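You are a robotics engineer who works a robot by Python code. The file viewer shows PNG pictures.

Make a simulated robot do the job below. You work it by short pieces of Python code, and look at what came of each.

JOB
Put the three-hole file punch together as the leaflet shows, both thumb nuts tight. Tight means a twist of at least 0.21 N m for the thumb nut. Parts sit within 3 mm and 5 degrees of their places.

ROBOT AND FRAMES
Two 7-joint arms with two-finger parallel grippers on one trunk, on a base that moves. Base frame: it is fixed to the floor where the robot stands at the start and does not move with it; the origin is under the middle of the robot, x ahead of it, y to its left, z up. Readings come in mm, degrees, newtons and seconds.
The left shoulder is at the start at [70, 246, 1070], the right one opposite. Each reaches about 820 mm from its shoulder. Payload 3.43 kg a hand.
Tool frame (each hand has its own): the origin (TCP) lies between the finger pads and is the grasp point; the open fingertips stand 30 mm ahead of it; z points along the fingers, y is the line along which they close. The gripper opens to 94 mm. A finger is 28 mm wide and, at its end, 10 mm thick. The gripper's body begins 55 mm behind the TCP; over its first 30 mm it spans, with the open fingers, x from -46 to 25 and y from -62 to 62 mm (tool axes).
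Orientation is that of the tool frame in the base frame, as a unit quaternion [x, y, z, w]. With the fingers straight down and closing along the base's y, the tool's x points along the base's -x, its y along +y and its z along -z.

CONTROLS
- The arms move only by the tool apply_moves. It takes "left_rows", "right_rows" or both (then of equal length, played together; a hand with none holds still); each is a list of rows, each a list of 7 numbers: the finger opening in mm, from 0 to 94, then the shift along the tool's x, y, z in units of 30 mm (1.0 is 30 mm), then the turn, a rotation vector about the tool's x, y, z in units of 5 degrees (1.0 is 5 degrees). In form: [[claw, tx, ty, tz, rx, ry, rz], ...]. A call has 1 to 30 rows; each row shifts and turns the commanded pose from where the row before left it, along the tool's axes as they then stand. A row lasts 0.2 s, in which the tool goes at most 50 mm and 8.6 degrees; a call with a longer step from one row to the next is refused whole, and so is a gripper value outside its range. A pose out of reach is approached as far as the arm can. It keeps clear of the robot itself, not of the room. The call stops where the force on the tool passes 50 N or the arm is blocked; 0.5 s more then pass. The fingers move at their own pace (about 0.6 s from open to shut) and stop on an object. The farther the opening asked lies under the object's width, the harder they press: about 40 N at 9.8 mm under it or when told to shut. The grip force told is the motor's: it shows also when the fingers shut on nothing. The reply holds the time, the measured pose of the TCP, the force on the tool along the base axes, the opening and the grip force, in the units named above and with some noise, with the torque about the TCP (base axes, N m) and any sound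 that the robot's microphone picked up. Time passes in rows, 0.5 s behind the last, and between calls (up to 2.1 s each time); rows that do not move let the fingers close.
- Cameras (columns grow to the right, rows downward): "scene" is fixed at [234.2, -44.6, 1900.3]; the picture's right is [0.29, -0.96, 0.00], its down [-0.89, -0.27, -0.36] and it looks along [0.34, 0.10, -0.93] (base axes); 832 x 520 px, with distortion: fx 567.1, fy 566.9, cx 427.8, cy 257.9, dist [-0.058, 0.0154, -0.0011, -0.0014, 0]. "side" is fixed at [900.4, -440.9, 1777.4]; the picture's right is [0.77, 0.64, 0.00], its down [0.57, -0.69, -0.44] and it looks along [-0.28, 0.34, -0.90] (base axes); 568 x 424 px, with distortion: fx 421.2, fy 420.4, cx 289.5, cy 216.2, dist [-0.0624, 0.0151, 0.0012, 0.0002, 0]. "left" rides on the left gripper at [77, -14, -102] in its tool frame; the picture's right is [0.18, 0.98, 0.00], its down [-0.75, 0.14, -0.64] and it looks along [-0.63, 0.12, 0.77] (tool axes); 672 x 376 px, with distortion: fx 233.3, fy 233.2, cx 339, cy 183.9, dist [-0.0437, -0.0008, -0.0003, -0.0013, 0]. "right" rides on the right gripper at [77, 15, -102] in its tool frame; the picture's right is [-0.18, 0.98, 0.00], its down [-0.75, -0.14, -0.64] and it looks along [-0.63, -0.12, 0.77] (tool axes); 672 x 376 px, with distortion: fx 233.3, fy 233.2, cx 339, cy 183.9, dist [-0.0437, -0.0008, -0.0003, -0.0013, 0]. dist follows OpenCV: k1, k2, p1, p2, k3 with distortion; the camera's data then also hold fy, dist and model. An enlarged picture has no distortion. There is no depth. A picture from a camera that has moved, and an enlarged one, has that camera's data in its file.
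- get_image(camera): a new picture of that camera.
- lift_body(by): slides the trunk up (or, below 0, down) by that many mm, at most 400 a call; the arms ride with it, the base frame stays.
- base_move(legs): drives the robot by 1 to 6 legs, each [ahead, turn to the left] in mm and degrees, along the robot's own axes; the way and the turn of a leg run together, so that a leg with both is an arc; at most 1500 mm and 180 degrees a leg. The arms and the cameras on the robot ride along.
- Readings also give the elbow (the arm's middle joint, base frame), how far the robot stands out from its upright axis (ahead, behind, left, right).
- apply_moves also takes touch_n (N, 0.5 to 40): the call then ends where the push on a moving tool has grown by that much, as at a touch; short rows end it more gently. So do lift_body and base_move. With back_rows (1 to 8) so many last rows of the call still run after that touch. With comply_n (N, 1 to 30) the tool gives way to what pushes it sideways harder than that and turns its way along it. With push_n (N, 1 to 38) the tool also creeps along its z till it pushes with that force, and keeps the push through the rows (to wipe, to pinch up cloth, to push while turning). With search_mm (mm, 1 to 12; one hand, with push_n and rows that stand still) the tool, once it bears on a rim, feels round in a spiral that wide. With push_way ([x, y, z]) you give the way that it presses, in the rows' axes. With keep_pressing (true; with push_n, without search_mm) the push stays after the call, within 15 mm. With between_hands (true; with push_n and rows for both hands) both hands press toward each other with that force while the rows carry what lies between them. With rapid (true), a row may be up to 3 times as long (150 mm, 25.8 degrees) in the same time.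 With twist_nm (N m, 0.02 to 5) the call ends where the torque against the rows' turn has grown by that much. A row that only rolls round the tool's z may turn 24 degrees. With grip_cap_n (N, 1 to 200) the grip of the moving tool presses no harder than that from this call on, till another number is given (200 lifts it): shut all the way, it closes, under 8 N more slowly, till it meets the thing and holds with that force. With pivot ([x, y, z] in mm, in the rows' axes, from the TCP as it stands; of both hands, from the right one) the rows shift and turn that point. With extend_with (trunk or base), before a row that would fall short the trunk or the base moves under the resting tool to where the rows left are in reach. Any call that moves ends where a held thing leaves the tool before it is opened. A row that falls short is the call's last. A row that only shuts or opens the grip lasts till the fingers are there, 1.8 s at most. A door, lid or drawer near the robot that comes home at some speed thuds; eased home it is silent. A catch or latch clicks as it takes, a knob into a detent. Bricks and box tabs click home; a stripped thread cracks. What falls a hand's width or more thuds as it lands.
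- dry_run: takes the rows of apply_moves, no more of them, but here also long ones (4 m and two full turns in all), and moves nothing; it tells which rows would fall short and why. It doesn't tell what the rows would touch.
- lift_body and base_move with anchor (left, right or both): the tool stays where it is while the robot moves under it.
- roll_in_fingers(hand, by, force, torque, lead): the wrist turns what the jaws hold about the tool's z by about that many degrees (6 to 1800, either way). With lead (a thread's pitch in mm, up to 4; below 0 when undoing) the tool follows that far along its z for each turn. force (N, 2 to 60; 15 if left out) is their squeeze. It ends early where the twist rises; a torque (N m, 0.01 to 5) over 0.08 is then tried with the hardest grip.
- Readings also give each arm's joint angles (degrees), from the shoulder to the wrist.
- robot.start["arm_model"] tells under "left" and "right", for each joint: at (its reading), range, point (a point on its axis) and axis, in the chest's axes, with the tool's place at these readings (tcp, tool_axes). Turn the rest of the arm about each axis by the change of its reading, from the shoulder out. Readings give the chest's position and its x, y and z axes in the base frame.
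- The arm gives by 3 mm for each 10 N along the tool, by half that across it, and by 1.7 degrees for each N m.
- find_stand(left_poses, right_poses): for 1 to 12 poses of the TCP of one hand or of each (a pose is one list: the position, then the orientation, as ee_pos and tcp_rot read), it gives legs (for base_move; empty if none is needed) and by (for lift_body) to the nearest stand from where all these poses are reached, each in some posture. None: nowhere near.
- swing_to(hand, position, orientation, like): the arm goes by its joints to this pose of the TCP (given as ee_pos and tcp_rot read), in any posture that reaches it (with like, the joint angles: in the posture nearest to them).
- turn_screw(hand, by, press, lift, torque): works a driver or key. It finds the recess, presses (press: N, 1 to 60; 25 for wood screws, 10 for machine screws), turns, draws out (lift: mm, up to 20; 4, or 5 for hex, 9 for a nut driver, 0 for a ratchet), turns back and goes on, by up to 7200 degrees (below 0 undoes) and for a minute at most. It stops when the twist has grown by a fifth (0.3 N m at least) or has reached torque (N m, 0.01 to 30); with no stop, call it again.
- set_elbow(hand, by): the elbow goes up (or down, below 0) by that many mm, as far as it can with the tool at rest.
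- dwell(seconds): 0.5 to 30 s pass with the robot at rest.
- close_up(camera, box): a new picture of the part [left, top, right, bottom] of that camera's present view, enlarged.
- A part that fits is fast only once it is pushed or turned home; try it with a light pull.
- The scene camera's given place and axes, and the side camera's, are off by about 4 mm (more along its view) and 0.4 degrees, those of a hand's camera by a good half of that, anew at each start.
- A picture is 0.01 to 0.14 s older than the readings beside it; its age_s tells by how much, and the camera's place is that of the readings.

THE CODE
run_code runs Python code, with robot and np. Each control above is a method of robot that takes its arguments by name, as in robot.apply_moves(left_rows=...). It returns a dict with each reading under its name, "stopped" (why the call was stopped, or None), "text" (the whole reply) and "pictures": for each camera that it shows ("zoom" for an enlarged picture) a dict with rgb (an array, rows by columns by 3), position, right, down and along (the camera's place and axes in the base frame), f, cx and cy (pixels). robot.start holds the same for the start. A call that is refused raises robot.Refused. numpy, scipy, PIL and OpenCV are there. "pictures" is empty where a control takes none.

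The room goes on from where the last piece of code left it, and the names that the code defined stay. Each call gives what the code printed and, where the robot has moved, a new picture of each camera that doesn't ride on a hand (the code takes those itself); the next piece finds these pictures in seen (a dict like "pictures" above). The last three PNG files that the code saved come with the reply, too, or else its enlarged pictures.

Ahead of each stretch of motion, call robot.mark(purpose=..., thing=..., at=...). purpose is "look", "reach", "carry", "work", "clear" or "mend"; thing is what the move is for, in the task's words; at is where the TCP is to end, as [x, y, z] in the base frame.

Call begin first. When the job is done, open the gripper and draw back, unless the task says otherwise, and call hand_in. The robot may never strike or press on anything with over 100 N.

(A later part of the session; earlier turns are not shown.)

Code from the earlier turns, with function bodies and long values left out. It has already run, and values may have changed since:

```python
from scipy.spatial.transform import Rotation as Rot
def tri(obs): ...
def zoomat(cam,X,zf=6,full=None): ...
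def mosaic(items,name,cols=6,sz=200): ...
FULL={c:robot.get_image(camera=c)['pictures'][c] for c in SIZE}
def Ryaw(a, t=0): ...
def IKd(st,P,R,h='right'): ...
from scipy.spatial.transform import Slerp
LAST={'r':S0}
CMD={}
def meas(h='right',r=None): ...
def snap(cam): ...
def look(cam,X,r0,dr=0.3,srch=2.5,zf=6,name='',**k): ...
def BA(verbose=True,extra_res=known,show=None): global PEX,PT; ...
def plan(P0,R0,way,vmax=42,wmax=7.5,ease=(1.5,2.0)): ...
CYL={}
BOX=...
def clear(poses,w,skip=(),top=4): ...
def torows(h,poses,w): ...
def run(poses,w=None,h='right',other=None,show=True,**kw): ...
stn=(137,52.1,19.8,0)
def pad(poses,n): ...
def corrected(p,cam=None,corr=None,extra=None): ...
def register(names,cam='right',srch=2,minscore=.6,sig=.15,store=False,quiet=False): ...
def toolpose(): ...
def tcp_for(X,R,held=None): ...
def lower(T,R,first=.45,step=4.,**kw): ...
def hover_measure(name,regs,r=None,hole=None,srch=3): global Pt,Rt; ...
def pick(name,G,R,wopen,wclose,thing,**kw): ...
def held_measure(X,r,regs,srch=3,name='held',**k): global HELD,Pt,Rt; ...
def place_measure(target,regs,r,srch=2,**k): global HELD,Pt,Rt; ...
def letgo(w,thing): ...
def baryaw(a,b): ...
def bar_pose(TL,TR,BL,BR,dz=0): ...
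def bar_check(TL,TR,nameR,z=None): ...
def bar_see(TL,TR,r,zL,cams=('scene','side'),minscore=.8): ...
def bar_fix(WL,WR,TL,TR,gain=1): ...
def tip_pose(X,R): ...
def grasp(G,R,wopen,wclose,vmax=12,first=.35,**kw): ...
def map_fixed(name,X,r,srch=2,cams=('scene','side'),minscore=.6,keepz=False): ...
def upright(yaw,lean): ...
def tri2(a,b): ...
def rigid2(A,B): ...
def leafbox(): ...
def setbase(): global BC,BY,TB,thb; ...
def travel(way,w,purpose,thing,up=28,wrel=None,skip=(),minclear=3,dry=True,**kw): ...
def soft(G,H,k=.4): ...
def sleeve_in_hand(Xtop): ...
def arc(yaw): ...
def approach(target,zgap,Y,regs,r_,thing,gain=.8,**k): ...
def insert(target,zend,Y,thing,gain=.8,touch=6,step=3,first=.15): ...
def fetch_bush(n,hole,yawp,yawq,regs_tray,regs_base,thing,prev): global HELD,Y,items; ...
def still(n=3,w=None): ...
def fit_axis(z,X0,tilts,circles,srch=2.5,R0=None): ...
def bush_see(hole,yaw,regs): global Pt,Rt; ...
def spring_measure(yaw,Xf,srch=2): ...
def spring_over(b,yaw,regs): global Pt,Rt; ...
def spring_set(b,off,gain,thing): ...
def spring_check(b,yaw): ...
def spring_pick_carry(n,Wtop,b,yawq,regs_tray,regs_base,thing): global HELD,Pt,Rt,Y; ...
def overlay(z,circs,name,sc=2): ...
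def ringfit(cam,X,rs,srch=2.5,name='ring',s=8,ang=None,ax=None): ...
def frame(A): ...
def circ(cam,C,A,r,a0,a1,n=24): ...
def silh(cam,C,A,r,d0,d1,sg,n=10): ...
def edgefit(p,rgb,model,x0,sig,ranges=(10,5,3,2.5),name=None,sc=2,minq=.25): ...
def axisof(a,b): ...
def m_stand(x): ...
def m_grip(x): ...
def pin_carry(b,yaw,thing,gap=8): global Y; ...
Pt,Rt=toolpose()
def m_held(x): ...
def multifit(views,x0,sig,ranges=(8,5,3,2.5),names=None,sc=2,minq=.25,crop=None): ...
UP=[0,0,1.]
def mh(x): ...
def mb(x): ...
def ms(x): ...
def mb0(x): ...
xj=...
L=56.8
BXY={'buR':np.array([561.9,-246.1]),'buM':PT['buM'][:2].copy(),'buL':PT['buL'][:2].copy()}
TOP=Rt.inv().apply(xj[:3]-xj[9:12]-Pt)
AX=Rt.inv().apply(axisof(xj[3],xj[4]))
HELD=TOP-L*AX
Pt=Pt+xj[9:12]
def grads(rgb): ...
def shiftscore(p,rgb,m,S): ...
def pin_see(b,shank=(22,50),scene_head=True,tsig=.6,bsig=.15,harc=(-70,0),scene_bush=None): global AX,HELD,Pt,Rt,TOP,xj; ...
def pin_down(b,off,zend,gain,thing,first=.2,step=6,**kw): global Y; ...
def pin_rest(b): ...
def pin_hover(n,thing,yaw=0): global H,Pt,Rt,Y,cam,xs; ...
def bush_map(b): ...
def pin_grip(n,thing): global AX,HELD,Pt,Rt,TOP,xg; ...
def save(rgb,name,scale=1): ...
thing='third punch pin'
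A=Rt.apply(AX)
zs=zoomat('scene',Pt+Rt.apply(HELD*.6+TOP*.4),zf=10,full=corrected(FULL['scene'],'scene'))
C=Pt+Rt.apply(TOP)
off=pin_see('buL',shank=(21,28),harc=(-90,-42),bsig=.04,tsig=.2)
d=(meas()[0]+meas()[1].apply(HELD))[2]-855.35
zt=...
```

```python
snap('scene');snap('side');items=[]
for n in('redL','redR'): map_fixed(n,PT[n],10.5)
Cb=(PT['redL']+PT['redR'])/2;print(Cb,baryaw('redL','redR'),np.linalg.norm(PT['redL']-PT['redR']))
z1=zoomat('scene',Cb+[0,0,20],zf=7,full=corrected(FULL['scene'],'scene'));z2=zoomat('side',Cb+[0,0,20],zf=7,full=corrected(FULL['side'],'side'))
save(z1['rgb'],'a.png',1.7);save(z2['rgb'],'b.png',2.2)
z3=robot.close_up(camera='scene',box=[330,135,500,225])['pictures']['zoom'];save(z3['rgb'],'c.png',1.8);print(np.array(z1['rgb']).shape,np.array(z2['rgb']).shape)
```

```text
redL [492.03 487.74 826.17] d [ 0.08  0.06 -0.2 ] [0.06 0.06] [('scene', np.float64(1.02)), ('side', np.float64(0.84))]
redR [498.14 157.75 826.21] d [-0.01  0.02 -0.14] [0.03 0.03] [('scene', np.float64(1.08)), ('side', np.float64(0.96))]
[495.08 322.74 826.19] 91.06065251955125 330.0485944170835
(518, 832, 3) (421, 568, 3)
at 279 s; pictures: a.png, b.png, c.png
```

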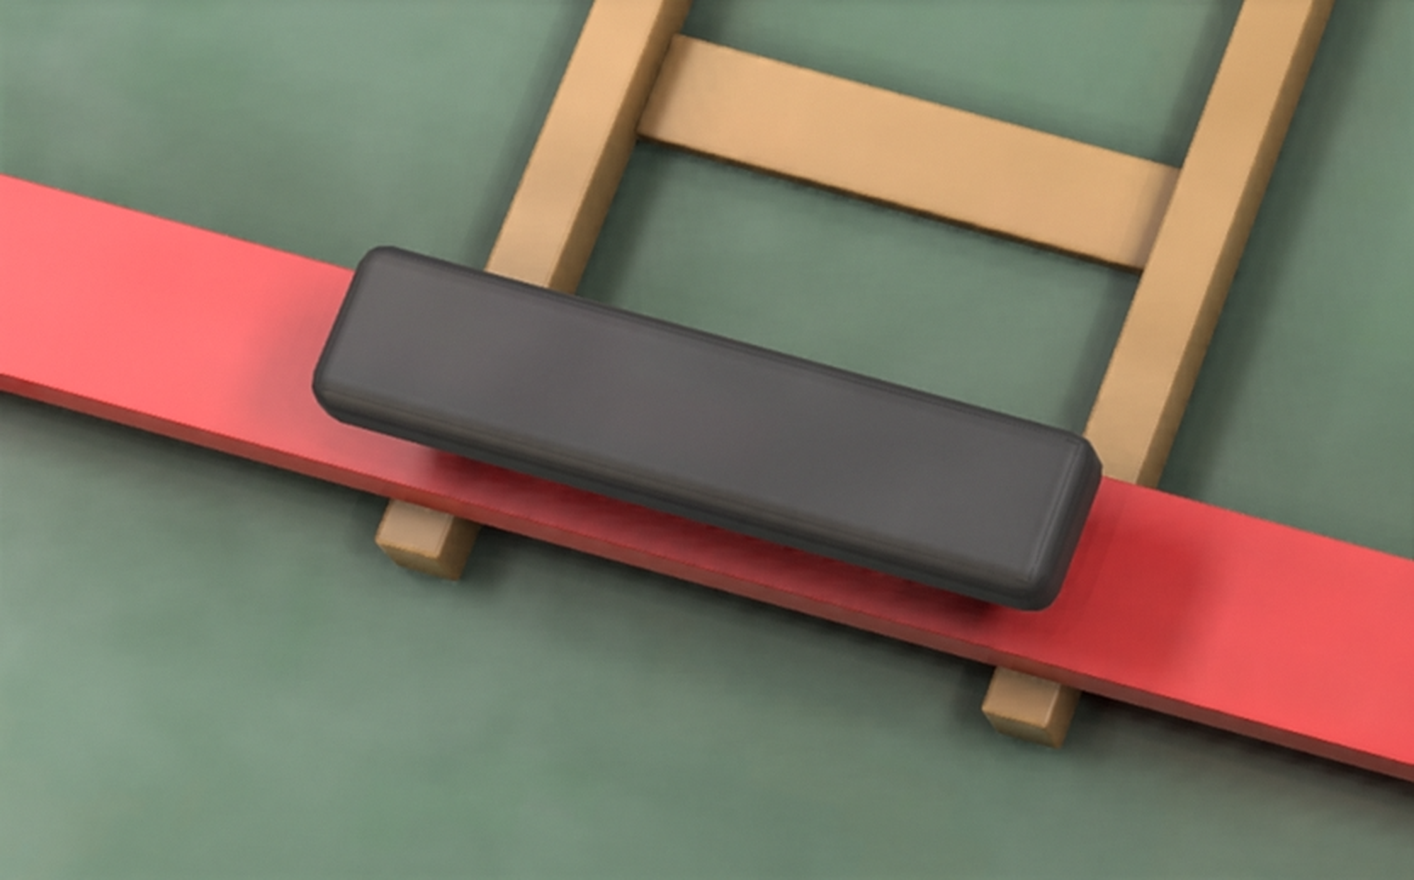

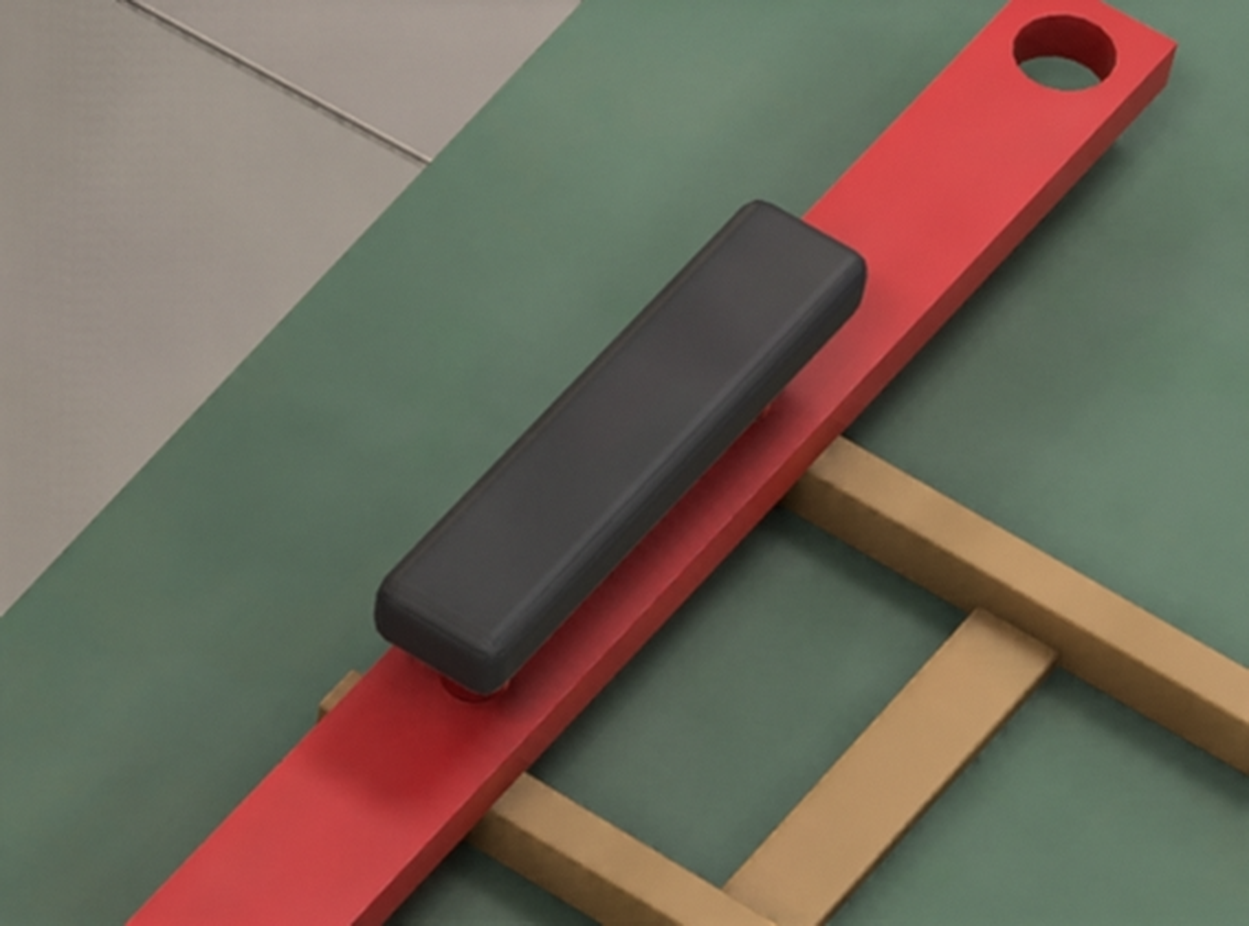

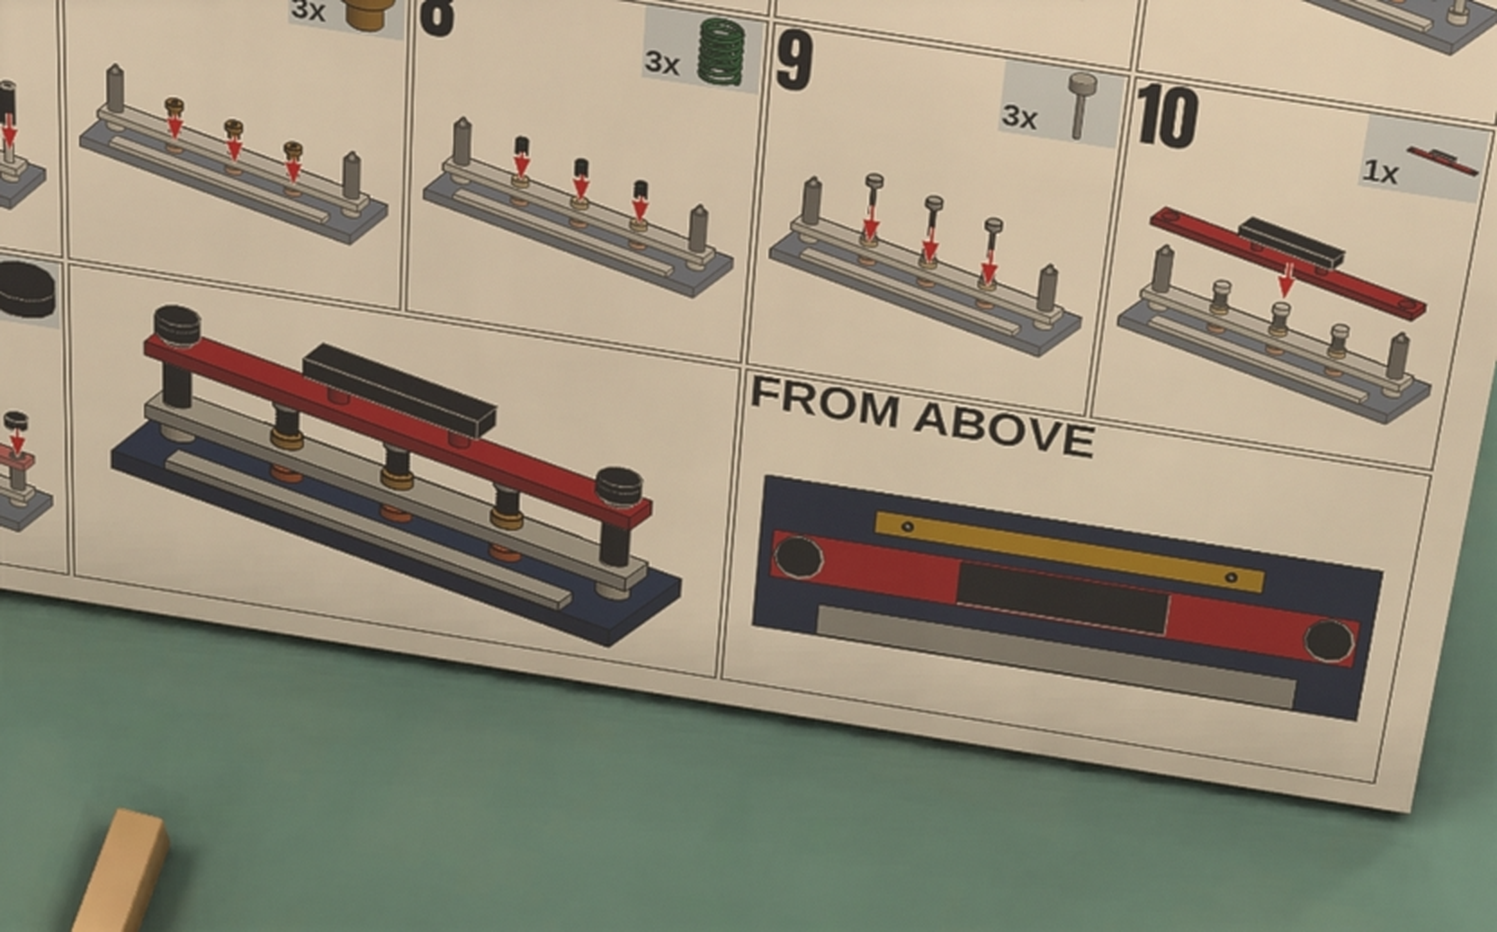

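```python
ua=(PT['redL']-PT['redR']);ua[2]=0;ua/=np.linalg.norm(ua);va=np.cross(ua,UP)   # va points to +x
def rb_edges(camp,x):
    u0,v0,zt,hl,hw,hh,rr=x;c=Cb*[1,1,0]+u0*ua+v0*va+[0,0,zt-hh/2];ax=[ua,va,np.array(UP)];hs=[hl-rr,hw-rr,hh/2-rr];out=[];d=camp-c;sg=[np.sign(d@a) for a in ax]
    for i in(0,1):
        j,k=[m for m in range(3) if m!=i]
        for s in(1,-1):
            e=c+s*sg[j]*hs[j]*ax[j]-s*sg[k]*hs[k]*ax[k];n=np.cross(camp-e,ax[i]);n/=np.linalg.norm(n);n*=np.sign(n@(e-c))
            t=np.linspace(-.85,.85,30 if i==0 else 10)[:,None];out.append((e+rr*n+t*hs[i]*ax[i],np.repeat(ax[i][None],len(t),0)))
    return out
p1,p2=corrected(z1),corrected(z2);c1,c2=np.array(p1['position']),np.array(p2['position'])
best=None
for zt in np.arange(850,866,1.):
  for hh in(14,16,18,20):
    x=[0,0,zt,60,15,hh,4];s=sum(shiftscore(p,z['rgb'],rb_edges(c,x),np.zeros((1,3)))[0] for p,z,c in((p1,z1,c1),(p2,z2,c2)))
    if best is None or s>best[0]: best=(s,x)
print(best)
xb,sd,st=multifit([(p1,z1['rgb'],lambda x:rb_edges(c1,x)),(p2,z2['rgb'],lambda x:rb_edges(c2,x))],best[1],[1,1,5,3,3,4,1],ranges=(12,8,4,3),names='m.png');print(xb,sd,st)
for yaw in(91,):
  for lean in(0,8,15):
    Yq=Ryaw(yaw,lean);G=Cb*[1,1,0]+[0,0,xb[2]-8]-Yq.apply([0,0,16]);Gp=(PT['postL']+PT['postR'])/2*[1,1,0]+[0,0,xb[2]-8+75]-Ryaw(87,lean).apply([0,0,16]);print(lean,round(IKd(stn,G,Yq)),round(IKd(stn,Gp,Ryaw(87,lean))))
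print(CMD['left'],LAST['r']['left_ee_pos'])
```

```text
(np.float64(1.5355227254590487), [0, 0, np.float64(859.0), 60, 15, 14, 4])
[  2.33  -0.03 860.07  62.11  14.48  16.09   3.61] [0.04 0.02 0.49 0.1  0.09 0.98 0.84] [[(0, 30, 0.01, 0.15), (1, 30, 0.01, 0.21), (2, 10, 0.08, 0.42), (3, 10, -0.02, 0.08)], [(0, 30, -0.04, 0.37), (1, 30, -0.01, 0.06), (3, 10, 0.02, 0.06)]]
0 522 287
8 496 287
15 474 289
(array([ 384.63,  545.13, 1165.  ]), Rotation.from_matrix(array([[-0.94, -0.34,  0.  ],
                            [-0.34,  0.94, -0.  ],
                            [ 0.  , -0.  , -1.  ]]))) [382.5, 543.1, 1168.1]
at 279 s; pictures: m.png
```

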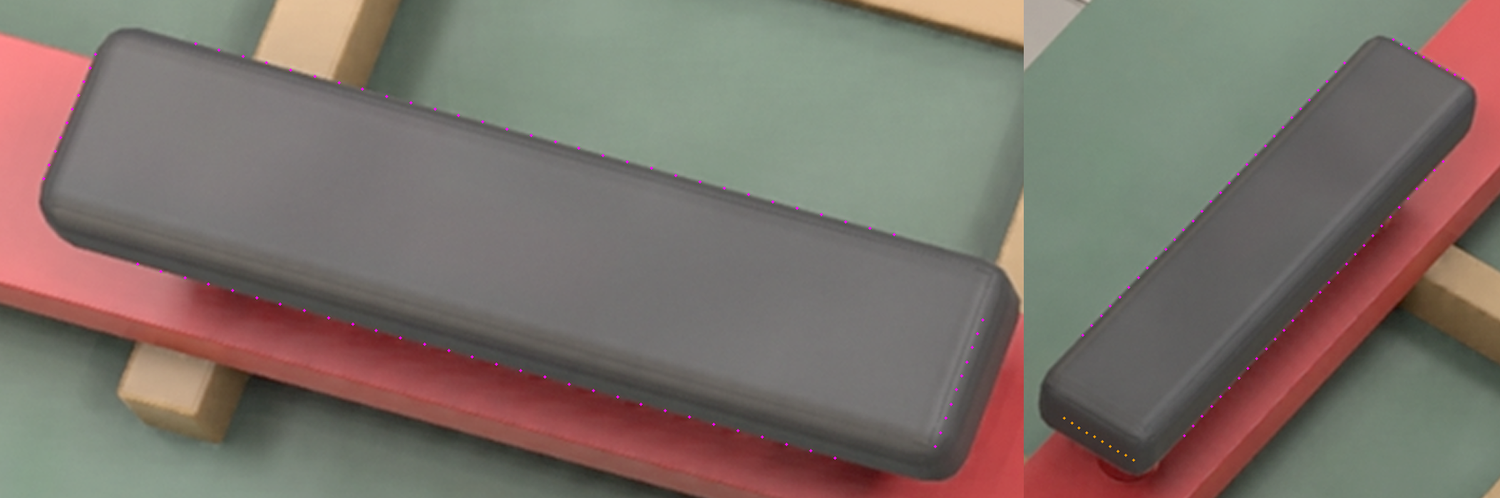

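```python
thing='red handle bar';BOX['handle']=(Cb*[1,1,0]+[0,0,852],[14.6,65,8],BOX['handle'][2])
Y=Ryaw(baryaw('redL','redR'));G=Cb*[1,1,0]+[0,0,863];H=G+[0,0,38];P0,R0=CMD['right'];mid=Slerp([0,1],Rot.concatenate([R0,Y]))
travel([(P0+[-8,45,72],mid(.2),35),(H+[8,-70,55],mid(.9),60),(H+[0,0,8],Y,8),(H,Y)],52,'reach',thing,up=40,wrel=34,ease=(1.5,3))
snap('right');snap('scene');snap('side');items=[];register(['redL','redR'],sig=.25);Pt,Rt=toolpose();print(Pt,H)
for n in('postL','postR'):
    map_fixed(n,PT[n],3);map_fixed('sl'+n[-1],PT[n]*[1,1,0]+[0,0,906.5],7.35)
mosaic(items,'m.png',cols=5,sz=260);save(FULL['right']['rgb'],'r.png',2)
```

```text
14 rows [('sgL', 6.1, 0), ('handle', 15.8, 13), ('postL', 24.9, 3), ('postL', 25.1, 3), ('buL', 28.8, 0), ('slL', 34.0, 3)]
t=283.1 right P=[495.1 320.5 904.1] w=52.5 g=0.1 F=[-0.5, 0.1, 0.0] T=[0.01, -0.01, -0.01] q=[119.9, -10.0, 62.8, 79.0, -29.0, -80.3, 25.5] stopped=None dP=[ 0.02 -2.24  3.1 ] dR=[0.24 0.25 0.15]
   | right joints allow a turn about the tool's z of: [70.0, -240.0]
  weak redL 0.09
reg [0. 0. 0. 0. 0. 0.] {}
[495.56 320.71 905.14] [495.08 322.74 901.  ]
postL [574.23   2.14 915.94] d [-0.06  0.03  0.  ] None [('side', np.float64(1.05))]
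slL [574.45   2.29 906.5 ] d [0.22 0.16 0.  ] None [('side', np.float64(0.69))]
postR [ 558.03 -327.46  916.11] d [ 0.07 -0.03  0.21] [0.03 0.03] [('scene', np.float64(1.55)), ('side', np.float64(1.09))]
slR [ 558.26 -327.63  906.4 ] d [ 0.23 -0.16 -0.1 ] [0.02 0.02] [('scene', np.float64(1.07)), ('side', np.float64(0.8))]
at 283 s; pictures: scene, side, m.png, r.png
```

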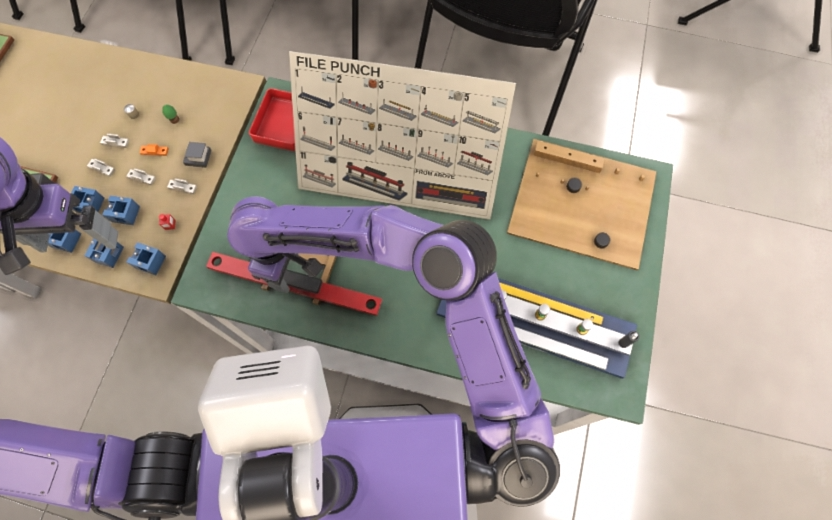

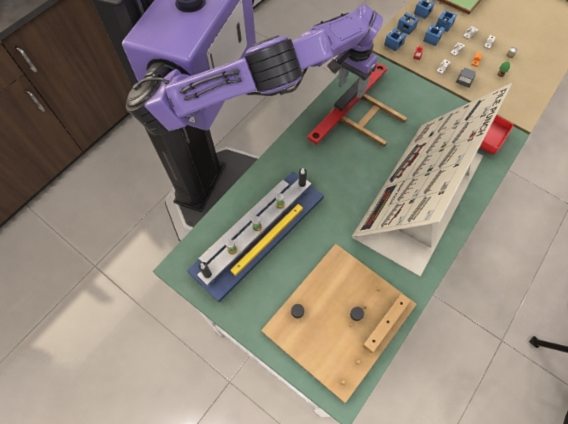

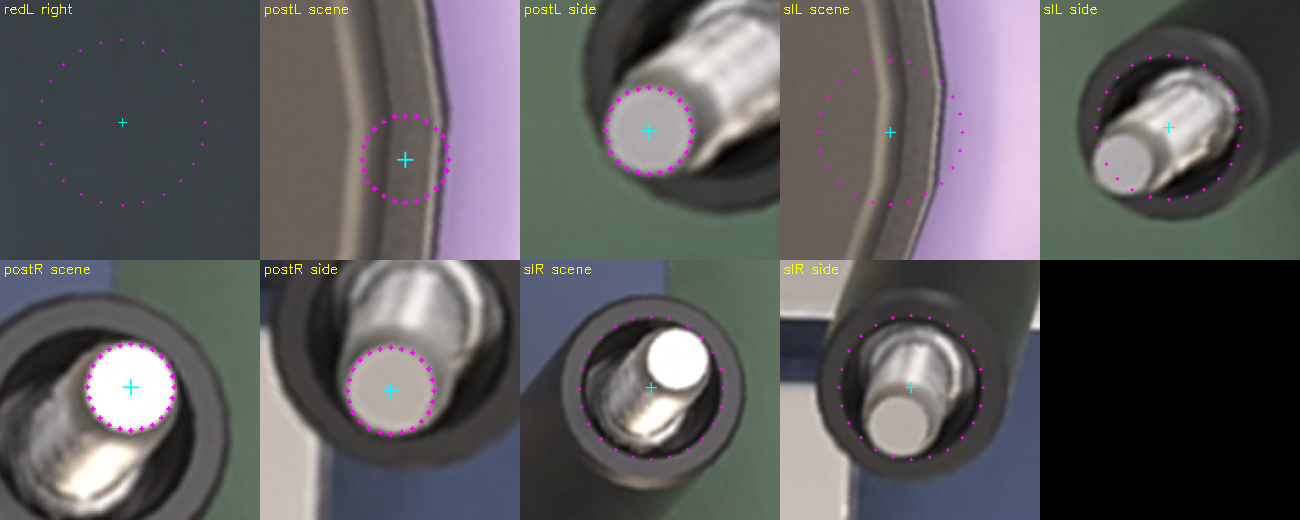

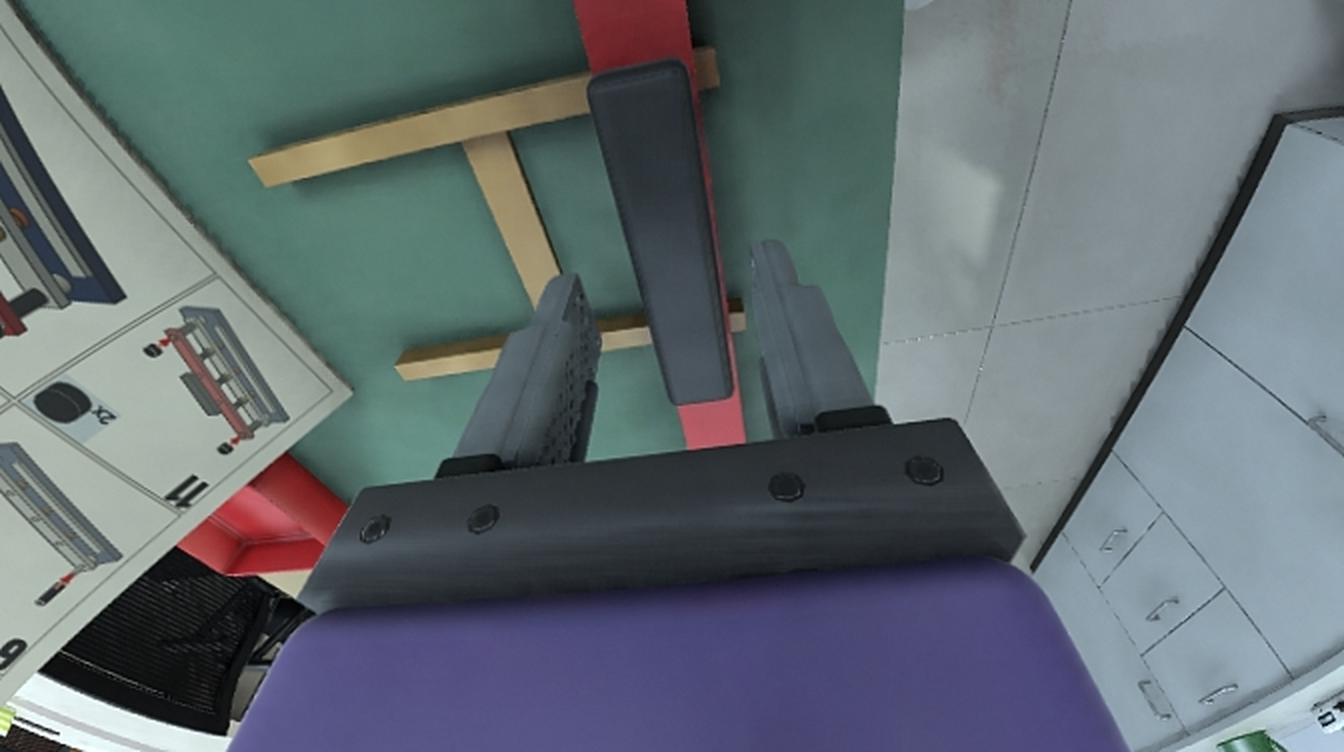

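```python
CMD['right']=((Pt+meas()[0])/2,CMD['right'][1]);T=soft(G,H)+[0,0,1]
r=pick('red',T,Y,52,15,thing,vmax=14)
snap('right');snap('scene');snap('side');items=[];Pt,Rt=toolpose();Pm,Rm=meas();print(Pt,Pm)
for n in('redL','redR'): map_fixed(n,PT[n],10.5)
mosaic(items,'m.png',cols=4,sz=260);save(FULL['right']['rgb'],'r.png',2);print(r['right_mean force'])
```

```text
t=285.3 right P=[493.3 323.2 865.2] w=29.3 g=40.2 F=[-1.1, -1.4, 3.3] T=[0.02, 0.04, 0.02] q=[115.9, -11.7, 60.6, 78.5, -33.2, -76.3, 25.2] stopped=None dP=[-1.88  1.31  1.2 ] dR=[0.24 0.25 0.15]
   | left_mean force: [-0.11, 0.23, 0.0] | right_mean force: [-0.41, -0.27, 2.08] | right joints allow a turn about the tool's z of: [60.0, -220.0]
[494.82 322.65 866.05] [493.3 323.2 865.2]
redL [492.11 487.61 826.11] d [ 0.08 -0.13 -0.06] [0.06 0.06] [('scene', np.float64(1.0)), ('side', np.float64(0.85))]
redR [498.21 157.53 826.28] d [ 0.07 -0.22  0.08] [0.05 0.05] [('scene', np.float64(1.01)), ('side', np.float64(0.85))]
[-0.41, -0.27, 2.08]
at 285 s; pictures: scene, side, m.png, r.png
```

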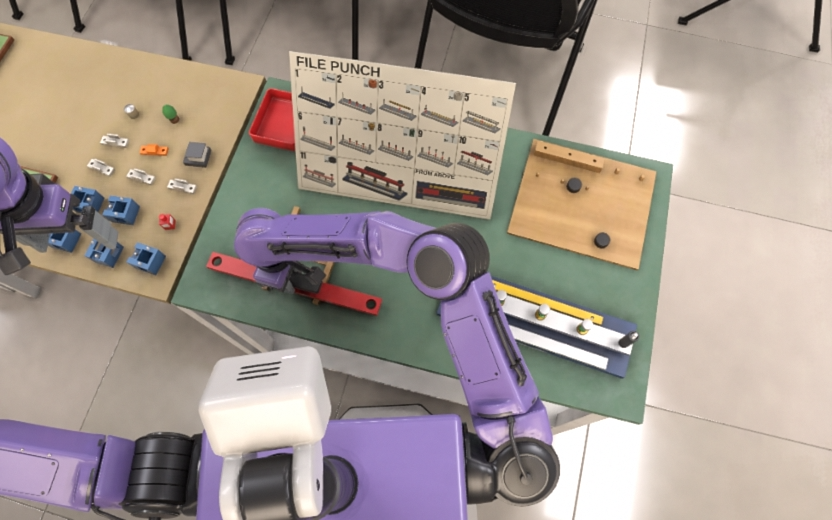

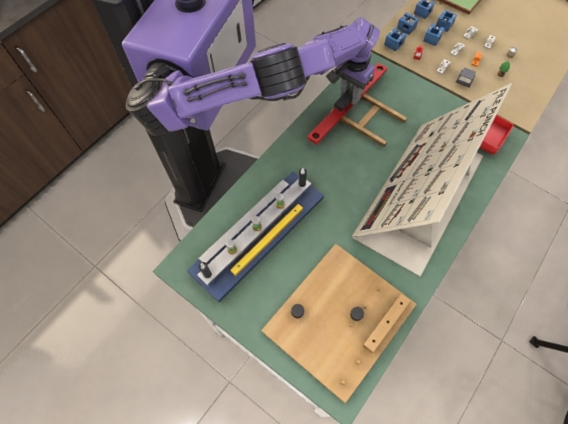

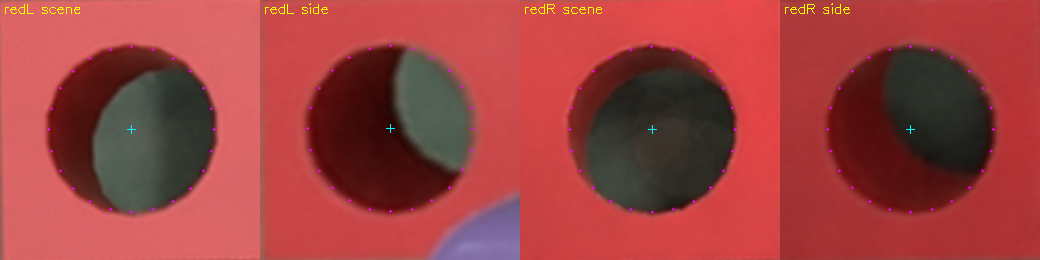

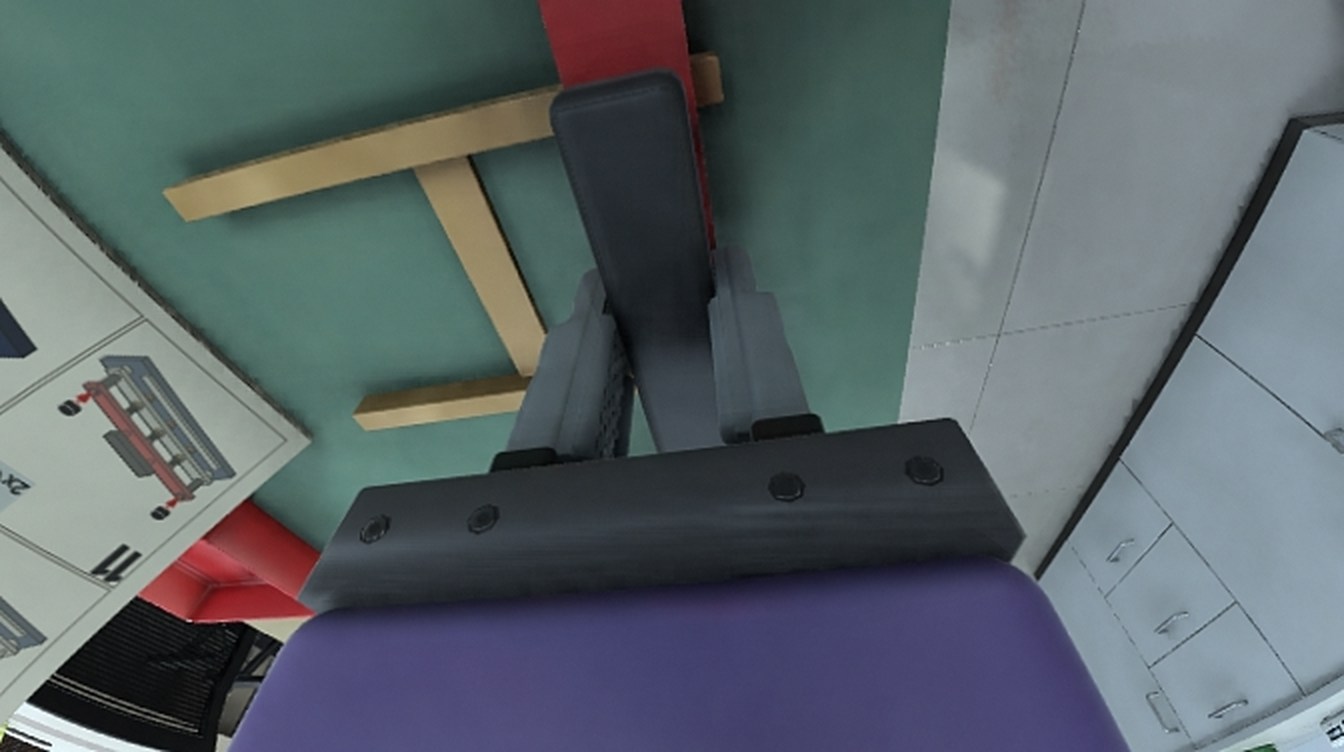

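```python
Pt=np.array([495.0,322.8,865.7]);Rt=Slerp([0,1],Rot.concatenate([Rt,Rm]))(.5);CMD['right']=(Pt,Rt)
BL=Rt.inv().apply(PT['redL']-Pt);BR=Rt.inv().apply(PT['redR']-Pt);print(BL,BR)
TL=PT['slL']*[1,1,0]+[0,0,918.4];TR=PT['slR']*[1,1,0]+[0,0,918.4]   # hole tops when the bar's underside is level with the sleeve tops
T,Y=bar_pose(TL,TR,BL,BR,dz=6.5);P0,R0=CMD['right'];mid=Slerp([0,1],Rot.concatenate([R0,Y]))
del BOX['red'],BOX['handle']
way=[(P0+[0,0,45],R0,30),(np.array([P0[0]+12,P0[1]-75,T[2]+24]),mid(.2),55),(T+[0,0,22],Y,14),(T+[0,0,9],Y,3),(T,Y)]
ps=plan(P0,R0,way,vmax=38,ease=(2,5))
for P,R in ps:
    a,b=P+R.apply(BL),P+R.apply(BR);print(np.round(a-PT['postL']-[0,0,12]),np.round(b-PT['postR']-[0,0,12]))
print(len(ps),clear(ps,30),robot.dry_run(right_rows=torows('right',ps,15))['text'])
```

```text
[-164.64   -0.87   40.38] [165.49   0.24  38.63]
[-82. 485. -92.] [-60. 485. -93.]
[-82. 483. -65.] [-60. 483. -65.]
[-78. 463. -34.] [-57. 463. -34.]
[-73. 437.  -8.] [-53. 436.  -8.]
[-67. 405.  11.] [-49. 405.  11.]
[-61. 370.  20.] [-45. 369.  20.]
[-55. 333.  21.] [-40. 332.  20.]
[-49. 296.  20.] [-36. 295.  20.]
[-43. 259.  20.] [-31. 258.  20.]
[-37. 222.  20.] [-27. 221.  20.]
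[-30. 185.  20.] [-22. 185.  20.]
[-24. 148.  20.] [-18. 148.  20.]
[-18. 111.  19.] [-13. 111.  19.]
[-12.  74.  19.] [-9. 74. 19.]
[-7. 41. 19.] [-5. 41. 19.]
[-2. 15. 19.] [-2. 15. 19.]
[ 0.  0. 12.] [ 0. -0. 12.]
[0. 0. 1.] [ 0. -0.  1.]
[ 0.  0. -3.] [ 0. -0. -3.]
19 [('postL', 41.3, 11), ('table', 43.4, 0), ('sgM', 45.0, 18), ('slL', 50.2, 11)] every row is in reach
at 285 s; pictures: scene, side
```

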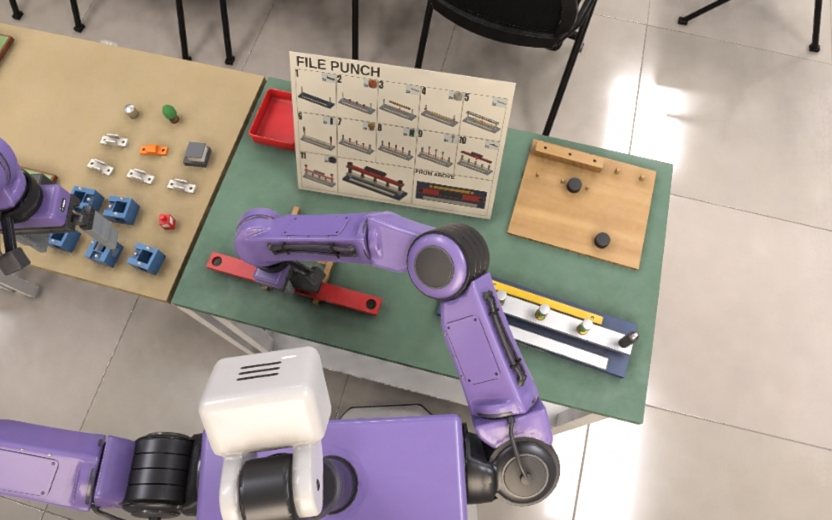

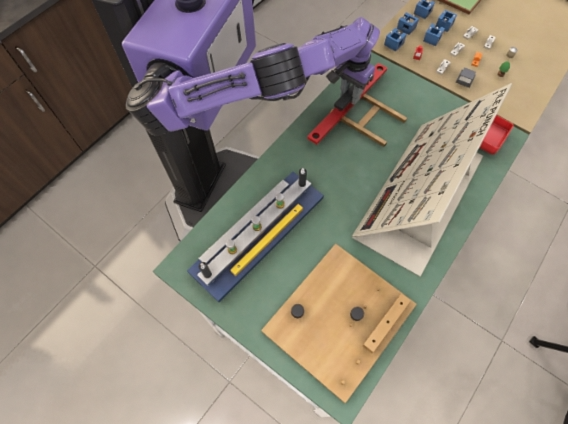

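```python
T,Y=bar_pose(TL,TR,BL,BR,dz=15)
way=[(P0+[0,0,45],R0,30),(np.array([P0[0]+12,P0[1]-75,T[2]+16]),mid(.2),55),(T+[0,0,14],Y,10),(T,Y)]
ps=plan(P0,R0,way,vmax=36,ease=(2,5));robot.mark(purpose='carry',thing=thing,at=list(map(float,T)));r=run(ps,15)
Pt,Rt=meas();items=[]
def bar_tri(srch=3.5,r=10.5):
    snap('scene');snap('side');out=[]
    for B,Tg,n in((BL,TL,'L'),(BR,TR,'R')):
        X=Pt+Rt.apply(B);fs=[look(c,X,r,dr=0,srch=srch,name=n) for c in('scene','side')];print(n,[(f['cam'],np.round((f['W']-Tg)[:2],2).tolist(),round(float(f['score']),2)) for f in fs],'pred',X-Tg)
        g=[f for f in fs if f['score']>.68]
        if len(g)==2: W,e=tri([(corrected(f['p']),*f['uv']) for f in g]);print('   tri',W-Tg,e)
        else: W=g[0]['W'] if g else None
        out.append(W)
    return out
WL,WR=bar_tri();mosaic(items,'m.png',cols=4,sz=330)
```

```text
t=290.5 right P=[ 566.2 -163.   970.5] w=29.3 g=39.6 F=[-0.3, -0.3, -5.4] T=[-0.01, -0.03, -0.04] q=[151.8, 98.7, 48.3, 135.8, -27.0, -140.1, 28.0] stopped=None dP=[ 0.15 -0.57 -2.4 ] dR=[ 0.02 -0.15  0.18]
   | right joints allow a turn about the tool's z of: [150.0, -210.0]
L [('scene', [0.19, -0.34], 0.94), ('side', [-0.22, -0.18], 0.77)] pred [-0.28 -0.62 12.66]
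   tri [-0.01 -0.4  13.15] [0.04 0.04]
R [('scene', [-2.49, 2.42], 0.19), ('side', [1.26, 0.01], 0.82)] pred [ 0.8  -0.49 12.53]
at 290 s; pictures: scene, side, m.png
```

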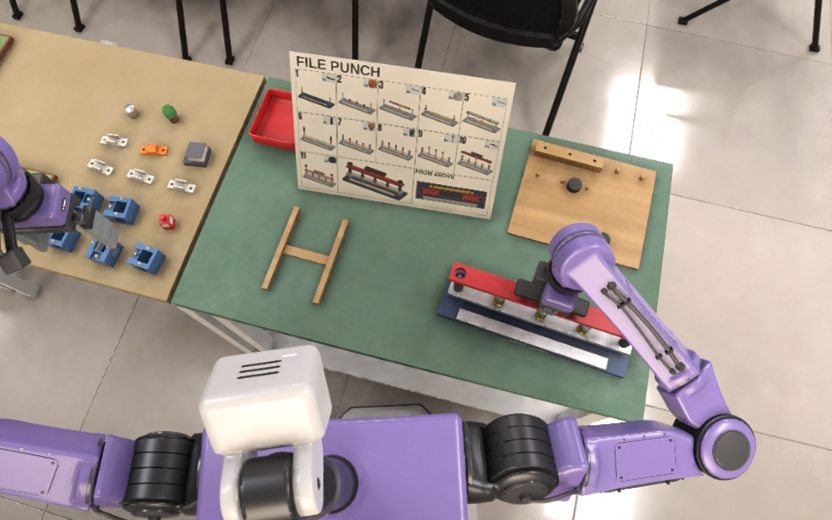

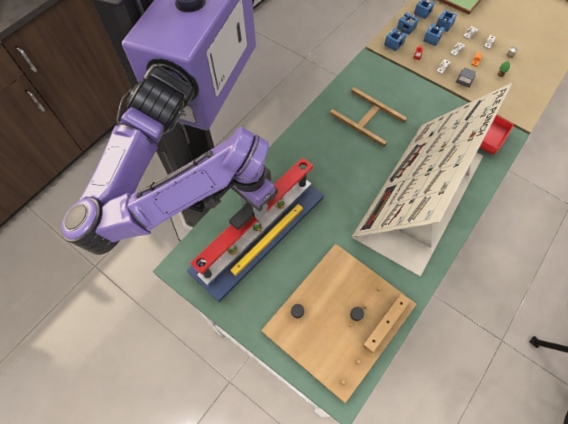

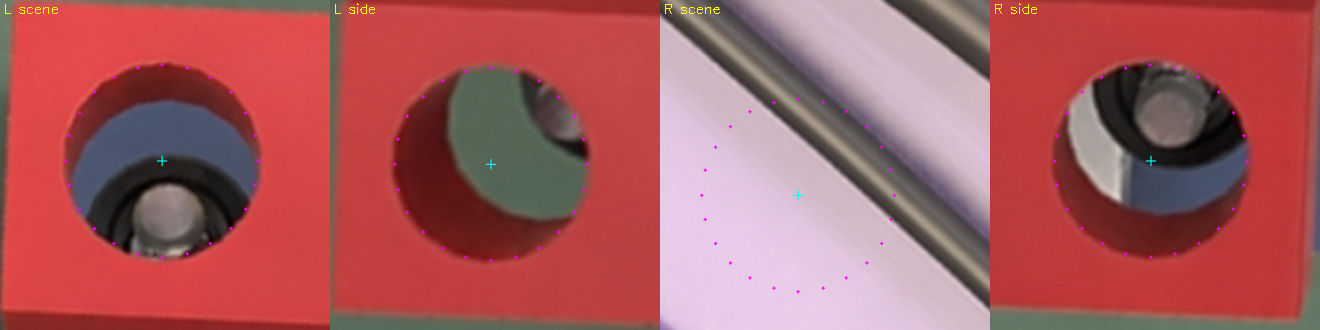

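```python
BW=[18.,12.]
def bar_fit(WL,WR,segR=(-128,-104),dims=False):
    "WL,WR: guesses of the hole tops. Fits them from holes and long edges in both fixed cameras"
    snap('scene');snap('side');V=[]
    def mk(cp,hole,seg):
        def m(x):
            c=x[:3];Q=Rot.from_euler('ZYX',[x[3],x[4],x[5]],degrees=True);a,b,n=Q.as_matrix().T;out=[]
            if hole: out.append(circ(cp,c+hole*165.02*a,n,10.5,-180,174,60))
            if seg:
                s=np.sign((cp-c)@b);t=np.linspace(*seg,16)[:,None];T=np.repeat(a[None],16,0)
                out+=[(c+t*a-s*x[6]*b,T),(c+t*a+s*x[6]*b,T),(c+t*a+s*x[6]*b-x[7]*n,T)]
            return out
        return m
    for cam,W,hole,seg in(('scene',WL,1,(135,178)),('scene',WR*.85+WL*.15,0,segR),('side',WL,1,(135,178)),('side',WR,-1,(-178,-135))):
        z=zoomat(cam,W,zf=8,full=corrected(FULL[cam],cam));p=corrected(z);V.append((p,z['rgb'],mk(np.array(p['position']),hole,seg)))
    d=WL-WR;x0=[*(WL+WR)/2,np.degrees(np.arctan2(d[1],d[0])),-np.degrees(np.arcsin(d[2]/330)),0,*BW]
    x,sd,st=multifit(V,x0,[2,2,2,1,1,.5,.6*dims,.6*dims],ranges=(7,4,3,2),names='m.png',minq=.15);a=Rot.from_euler('ZYX',x[3:6],degrees=True).apply([165.02,0,0])
    if dims: BW[:]=x[6:];print(BW)
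    [print('  ',s) for s in st];WL,WR=x[:3]+a,x[:3]-a;print('L',WL-TL,'R',WR-TR,'roll',round(x[5],2),'sd',sd[:6]);return WL,WR
BW=[17.,12.]
WL,WR=bar_fit(WL,TR+[1.45,-.1,13.1],dims=True)
```

```text
[np.float64(16.901342592698587), np.float64(11.646426790455738)]
   [(0, 60, 0.59, 0.36), (1, 16, -0.09, 0.06), (2, 16, -0.12, 0.06), (3, 16, -0.1, 0.21)]
   [(1, 16, -0.09, 0.09), (2, 16, 0.1, 0.04)]
   [(0, 60, 0.42, 0.26), (1, 16, -0.04, 0.07), (2, 16, 0.05, 0.07), (3, 16, 0.11, 0.18)]
   [(0, 59, 0.46, 0.41), (1, 16, 0.3, 0.07), (2, 16, 0.04, 0.06), (3, 16, -0.08, 0.23)]
L [-0.05 -0.32 12.71] R [ 1.5  -0.12 12.83] roll -0.42 sd [0.01 0.02 0.03 0.   0.01 0.1 ]
at 290 s; pictures: m.png
```

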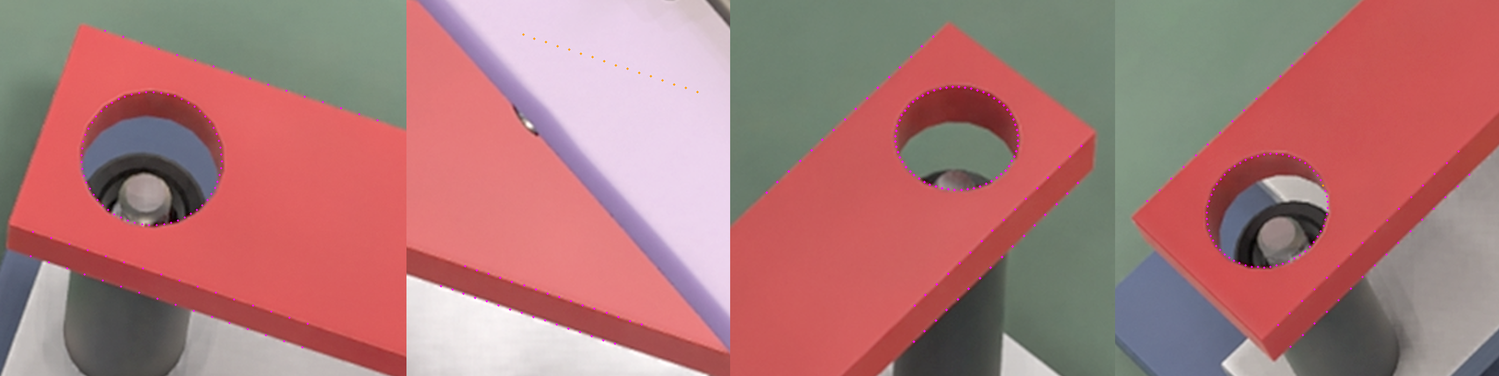

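```python
def bar_step(WL,WR,dz,gain,first=.5,step=3,**kw):
    T,R=bar_fix(WL,WR,TL,TR,gain);T=T+[0,0,dz-((WL+WR-TL-TR)/2)[2]]
    robot.mark(purpose='carry',thing=thing,at=list(map(float,T)));return lower(T,R,first=first,step=step,**kw)
r=bar_step(WL,WR,2.5,.85)
WL,WR=bar_fit(TL+[0,0,2.5],TR+[0,0,2.5])
```

```text
shift [-0.72  0.22 -0.  ] yaw -0.268
t=292.1 right P=[ 564.4 -161.7  960.5] w=29.3 g=40.0 F=[0.3, 1.0, -4.1] T=[-0.01, 0.03, 0.03] q=[148.9, 99.6, 49.3, 136.6, -30.0, -138.0, 26.7] stopped=None dP=[-1.03  0.55 -2.14] dR=[-0.06 -0.07  0.09]
   | right joints allow a turn about the tool's z of: [150.0, -210.0]
   [(0, 60, 0.49, 0.27), (1, 16, -0.18, 0.09), (2, 16, -0.08, 0.09), (3, 16, 0.03, 0.27)]
   [(1, 16, -0.1, 0.05), (2, 16, 0.11, 0.04)]
   [(0, 60, 0.35, 0.31), (1, 16, -0.05, 0.07), (2, 16, 0.02, 0.09), (3, 16, 0.13, 0.19)]
   [(0, 59, 0.46, 0.27), (1, 16, 0.26, 0.0), (2, 16, -0.02, 0.09), (3, 16, -0.15, 0.25)]
L [-0.25 -0.14  3.12] R [-1.44  0.2   3.11] roll -0.33 sd [0.01 0.02 0.03 0.   0.01 0.1 ]
at 292 s; pictures: scene, side, m.png
```

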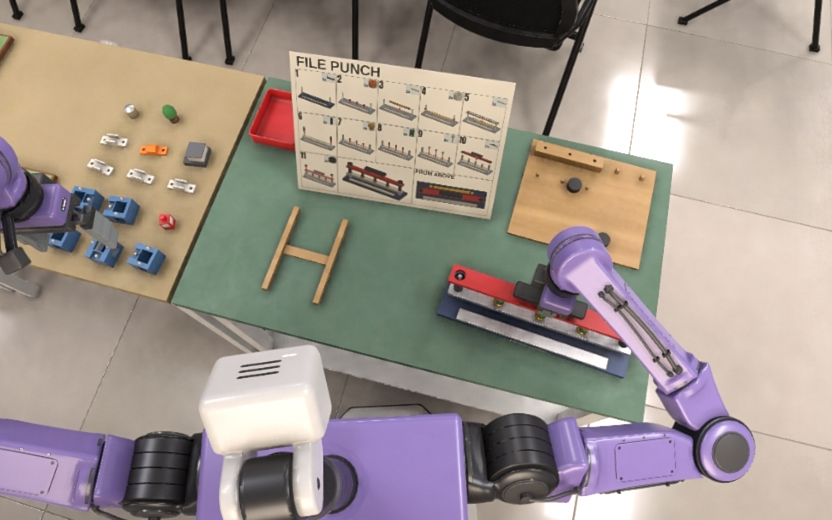

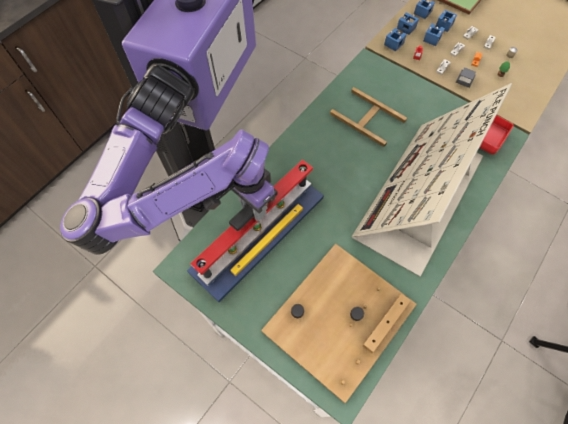

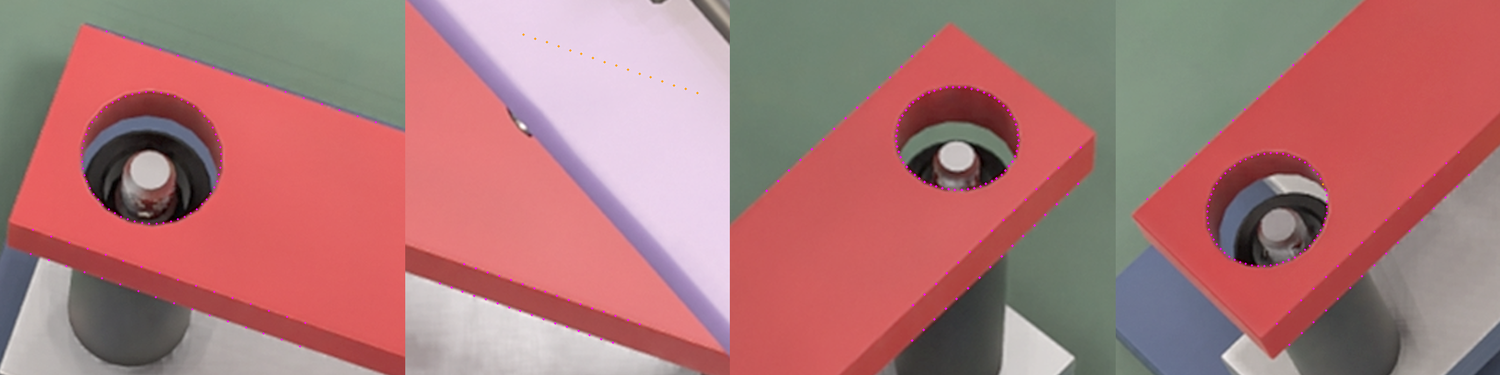

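```python
r=bar_step(WL,WR,1.1,.7,step=1.5)
WL,WR=bar_fit(TL+[0,0,1.1],TR+[0,0,1.1])
```

```text
shift [ 0.85 -0.03 -0.  ] yaw 0.209
t=292.9 right P=[ 566.  -162.5  958.2] w=29.3 g=40.3 F=[0.1, 0.1, -5.2] T=[-0.04, 0.0, 0.03] q=[148.9, 99.8, 49.1, 136.6, -30.5, -137.8, 26.4] stopped=None dP=[-0.03 -0.23 -2.42] dR=[ 0.02  0.01 -0.22]
   | right joints allow a turn about the tool's z of: [150.0, -210.0]
   [(0, 60, 0.44, 0.45), (1, 16, -0.21, 0.05), (2, 16, -0.17, 0.09), (3, 16, -0.08, 0.23)]
   [(1, 16, -0.09, 0.07), (2, 16, 0.11, 0.06)]
   [(0, 60, 0.34, 0.3), (1, 16, -0.02, 0.1), (2, 16, 0.02, 0.1), (3, 16, 0.12, 0.12)]
   [(0, 60, 0.34, 0.46), (1, 16, 0.29, 0.07), (2, 16, 0.03, 0.05), (3, 16, -0.09, 0.23)]
L [ 0.37 -0.52  1.56] R [-0.85 -0.18  1.59] roll -0.35 sd [0.01 0.02 0.03 0.   0.01 0.1 ]
at 293 s; pictures: scene, side, m.png
```

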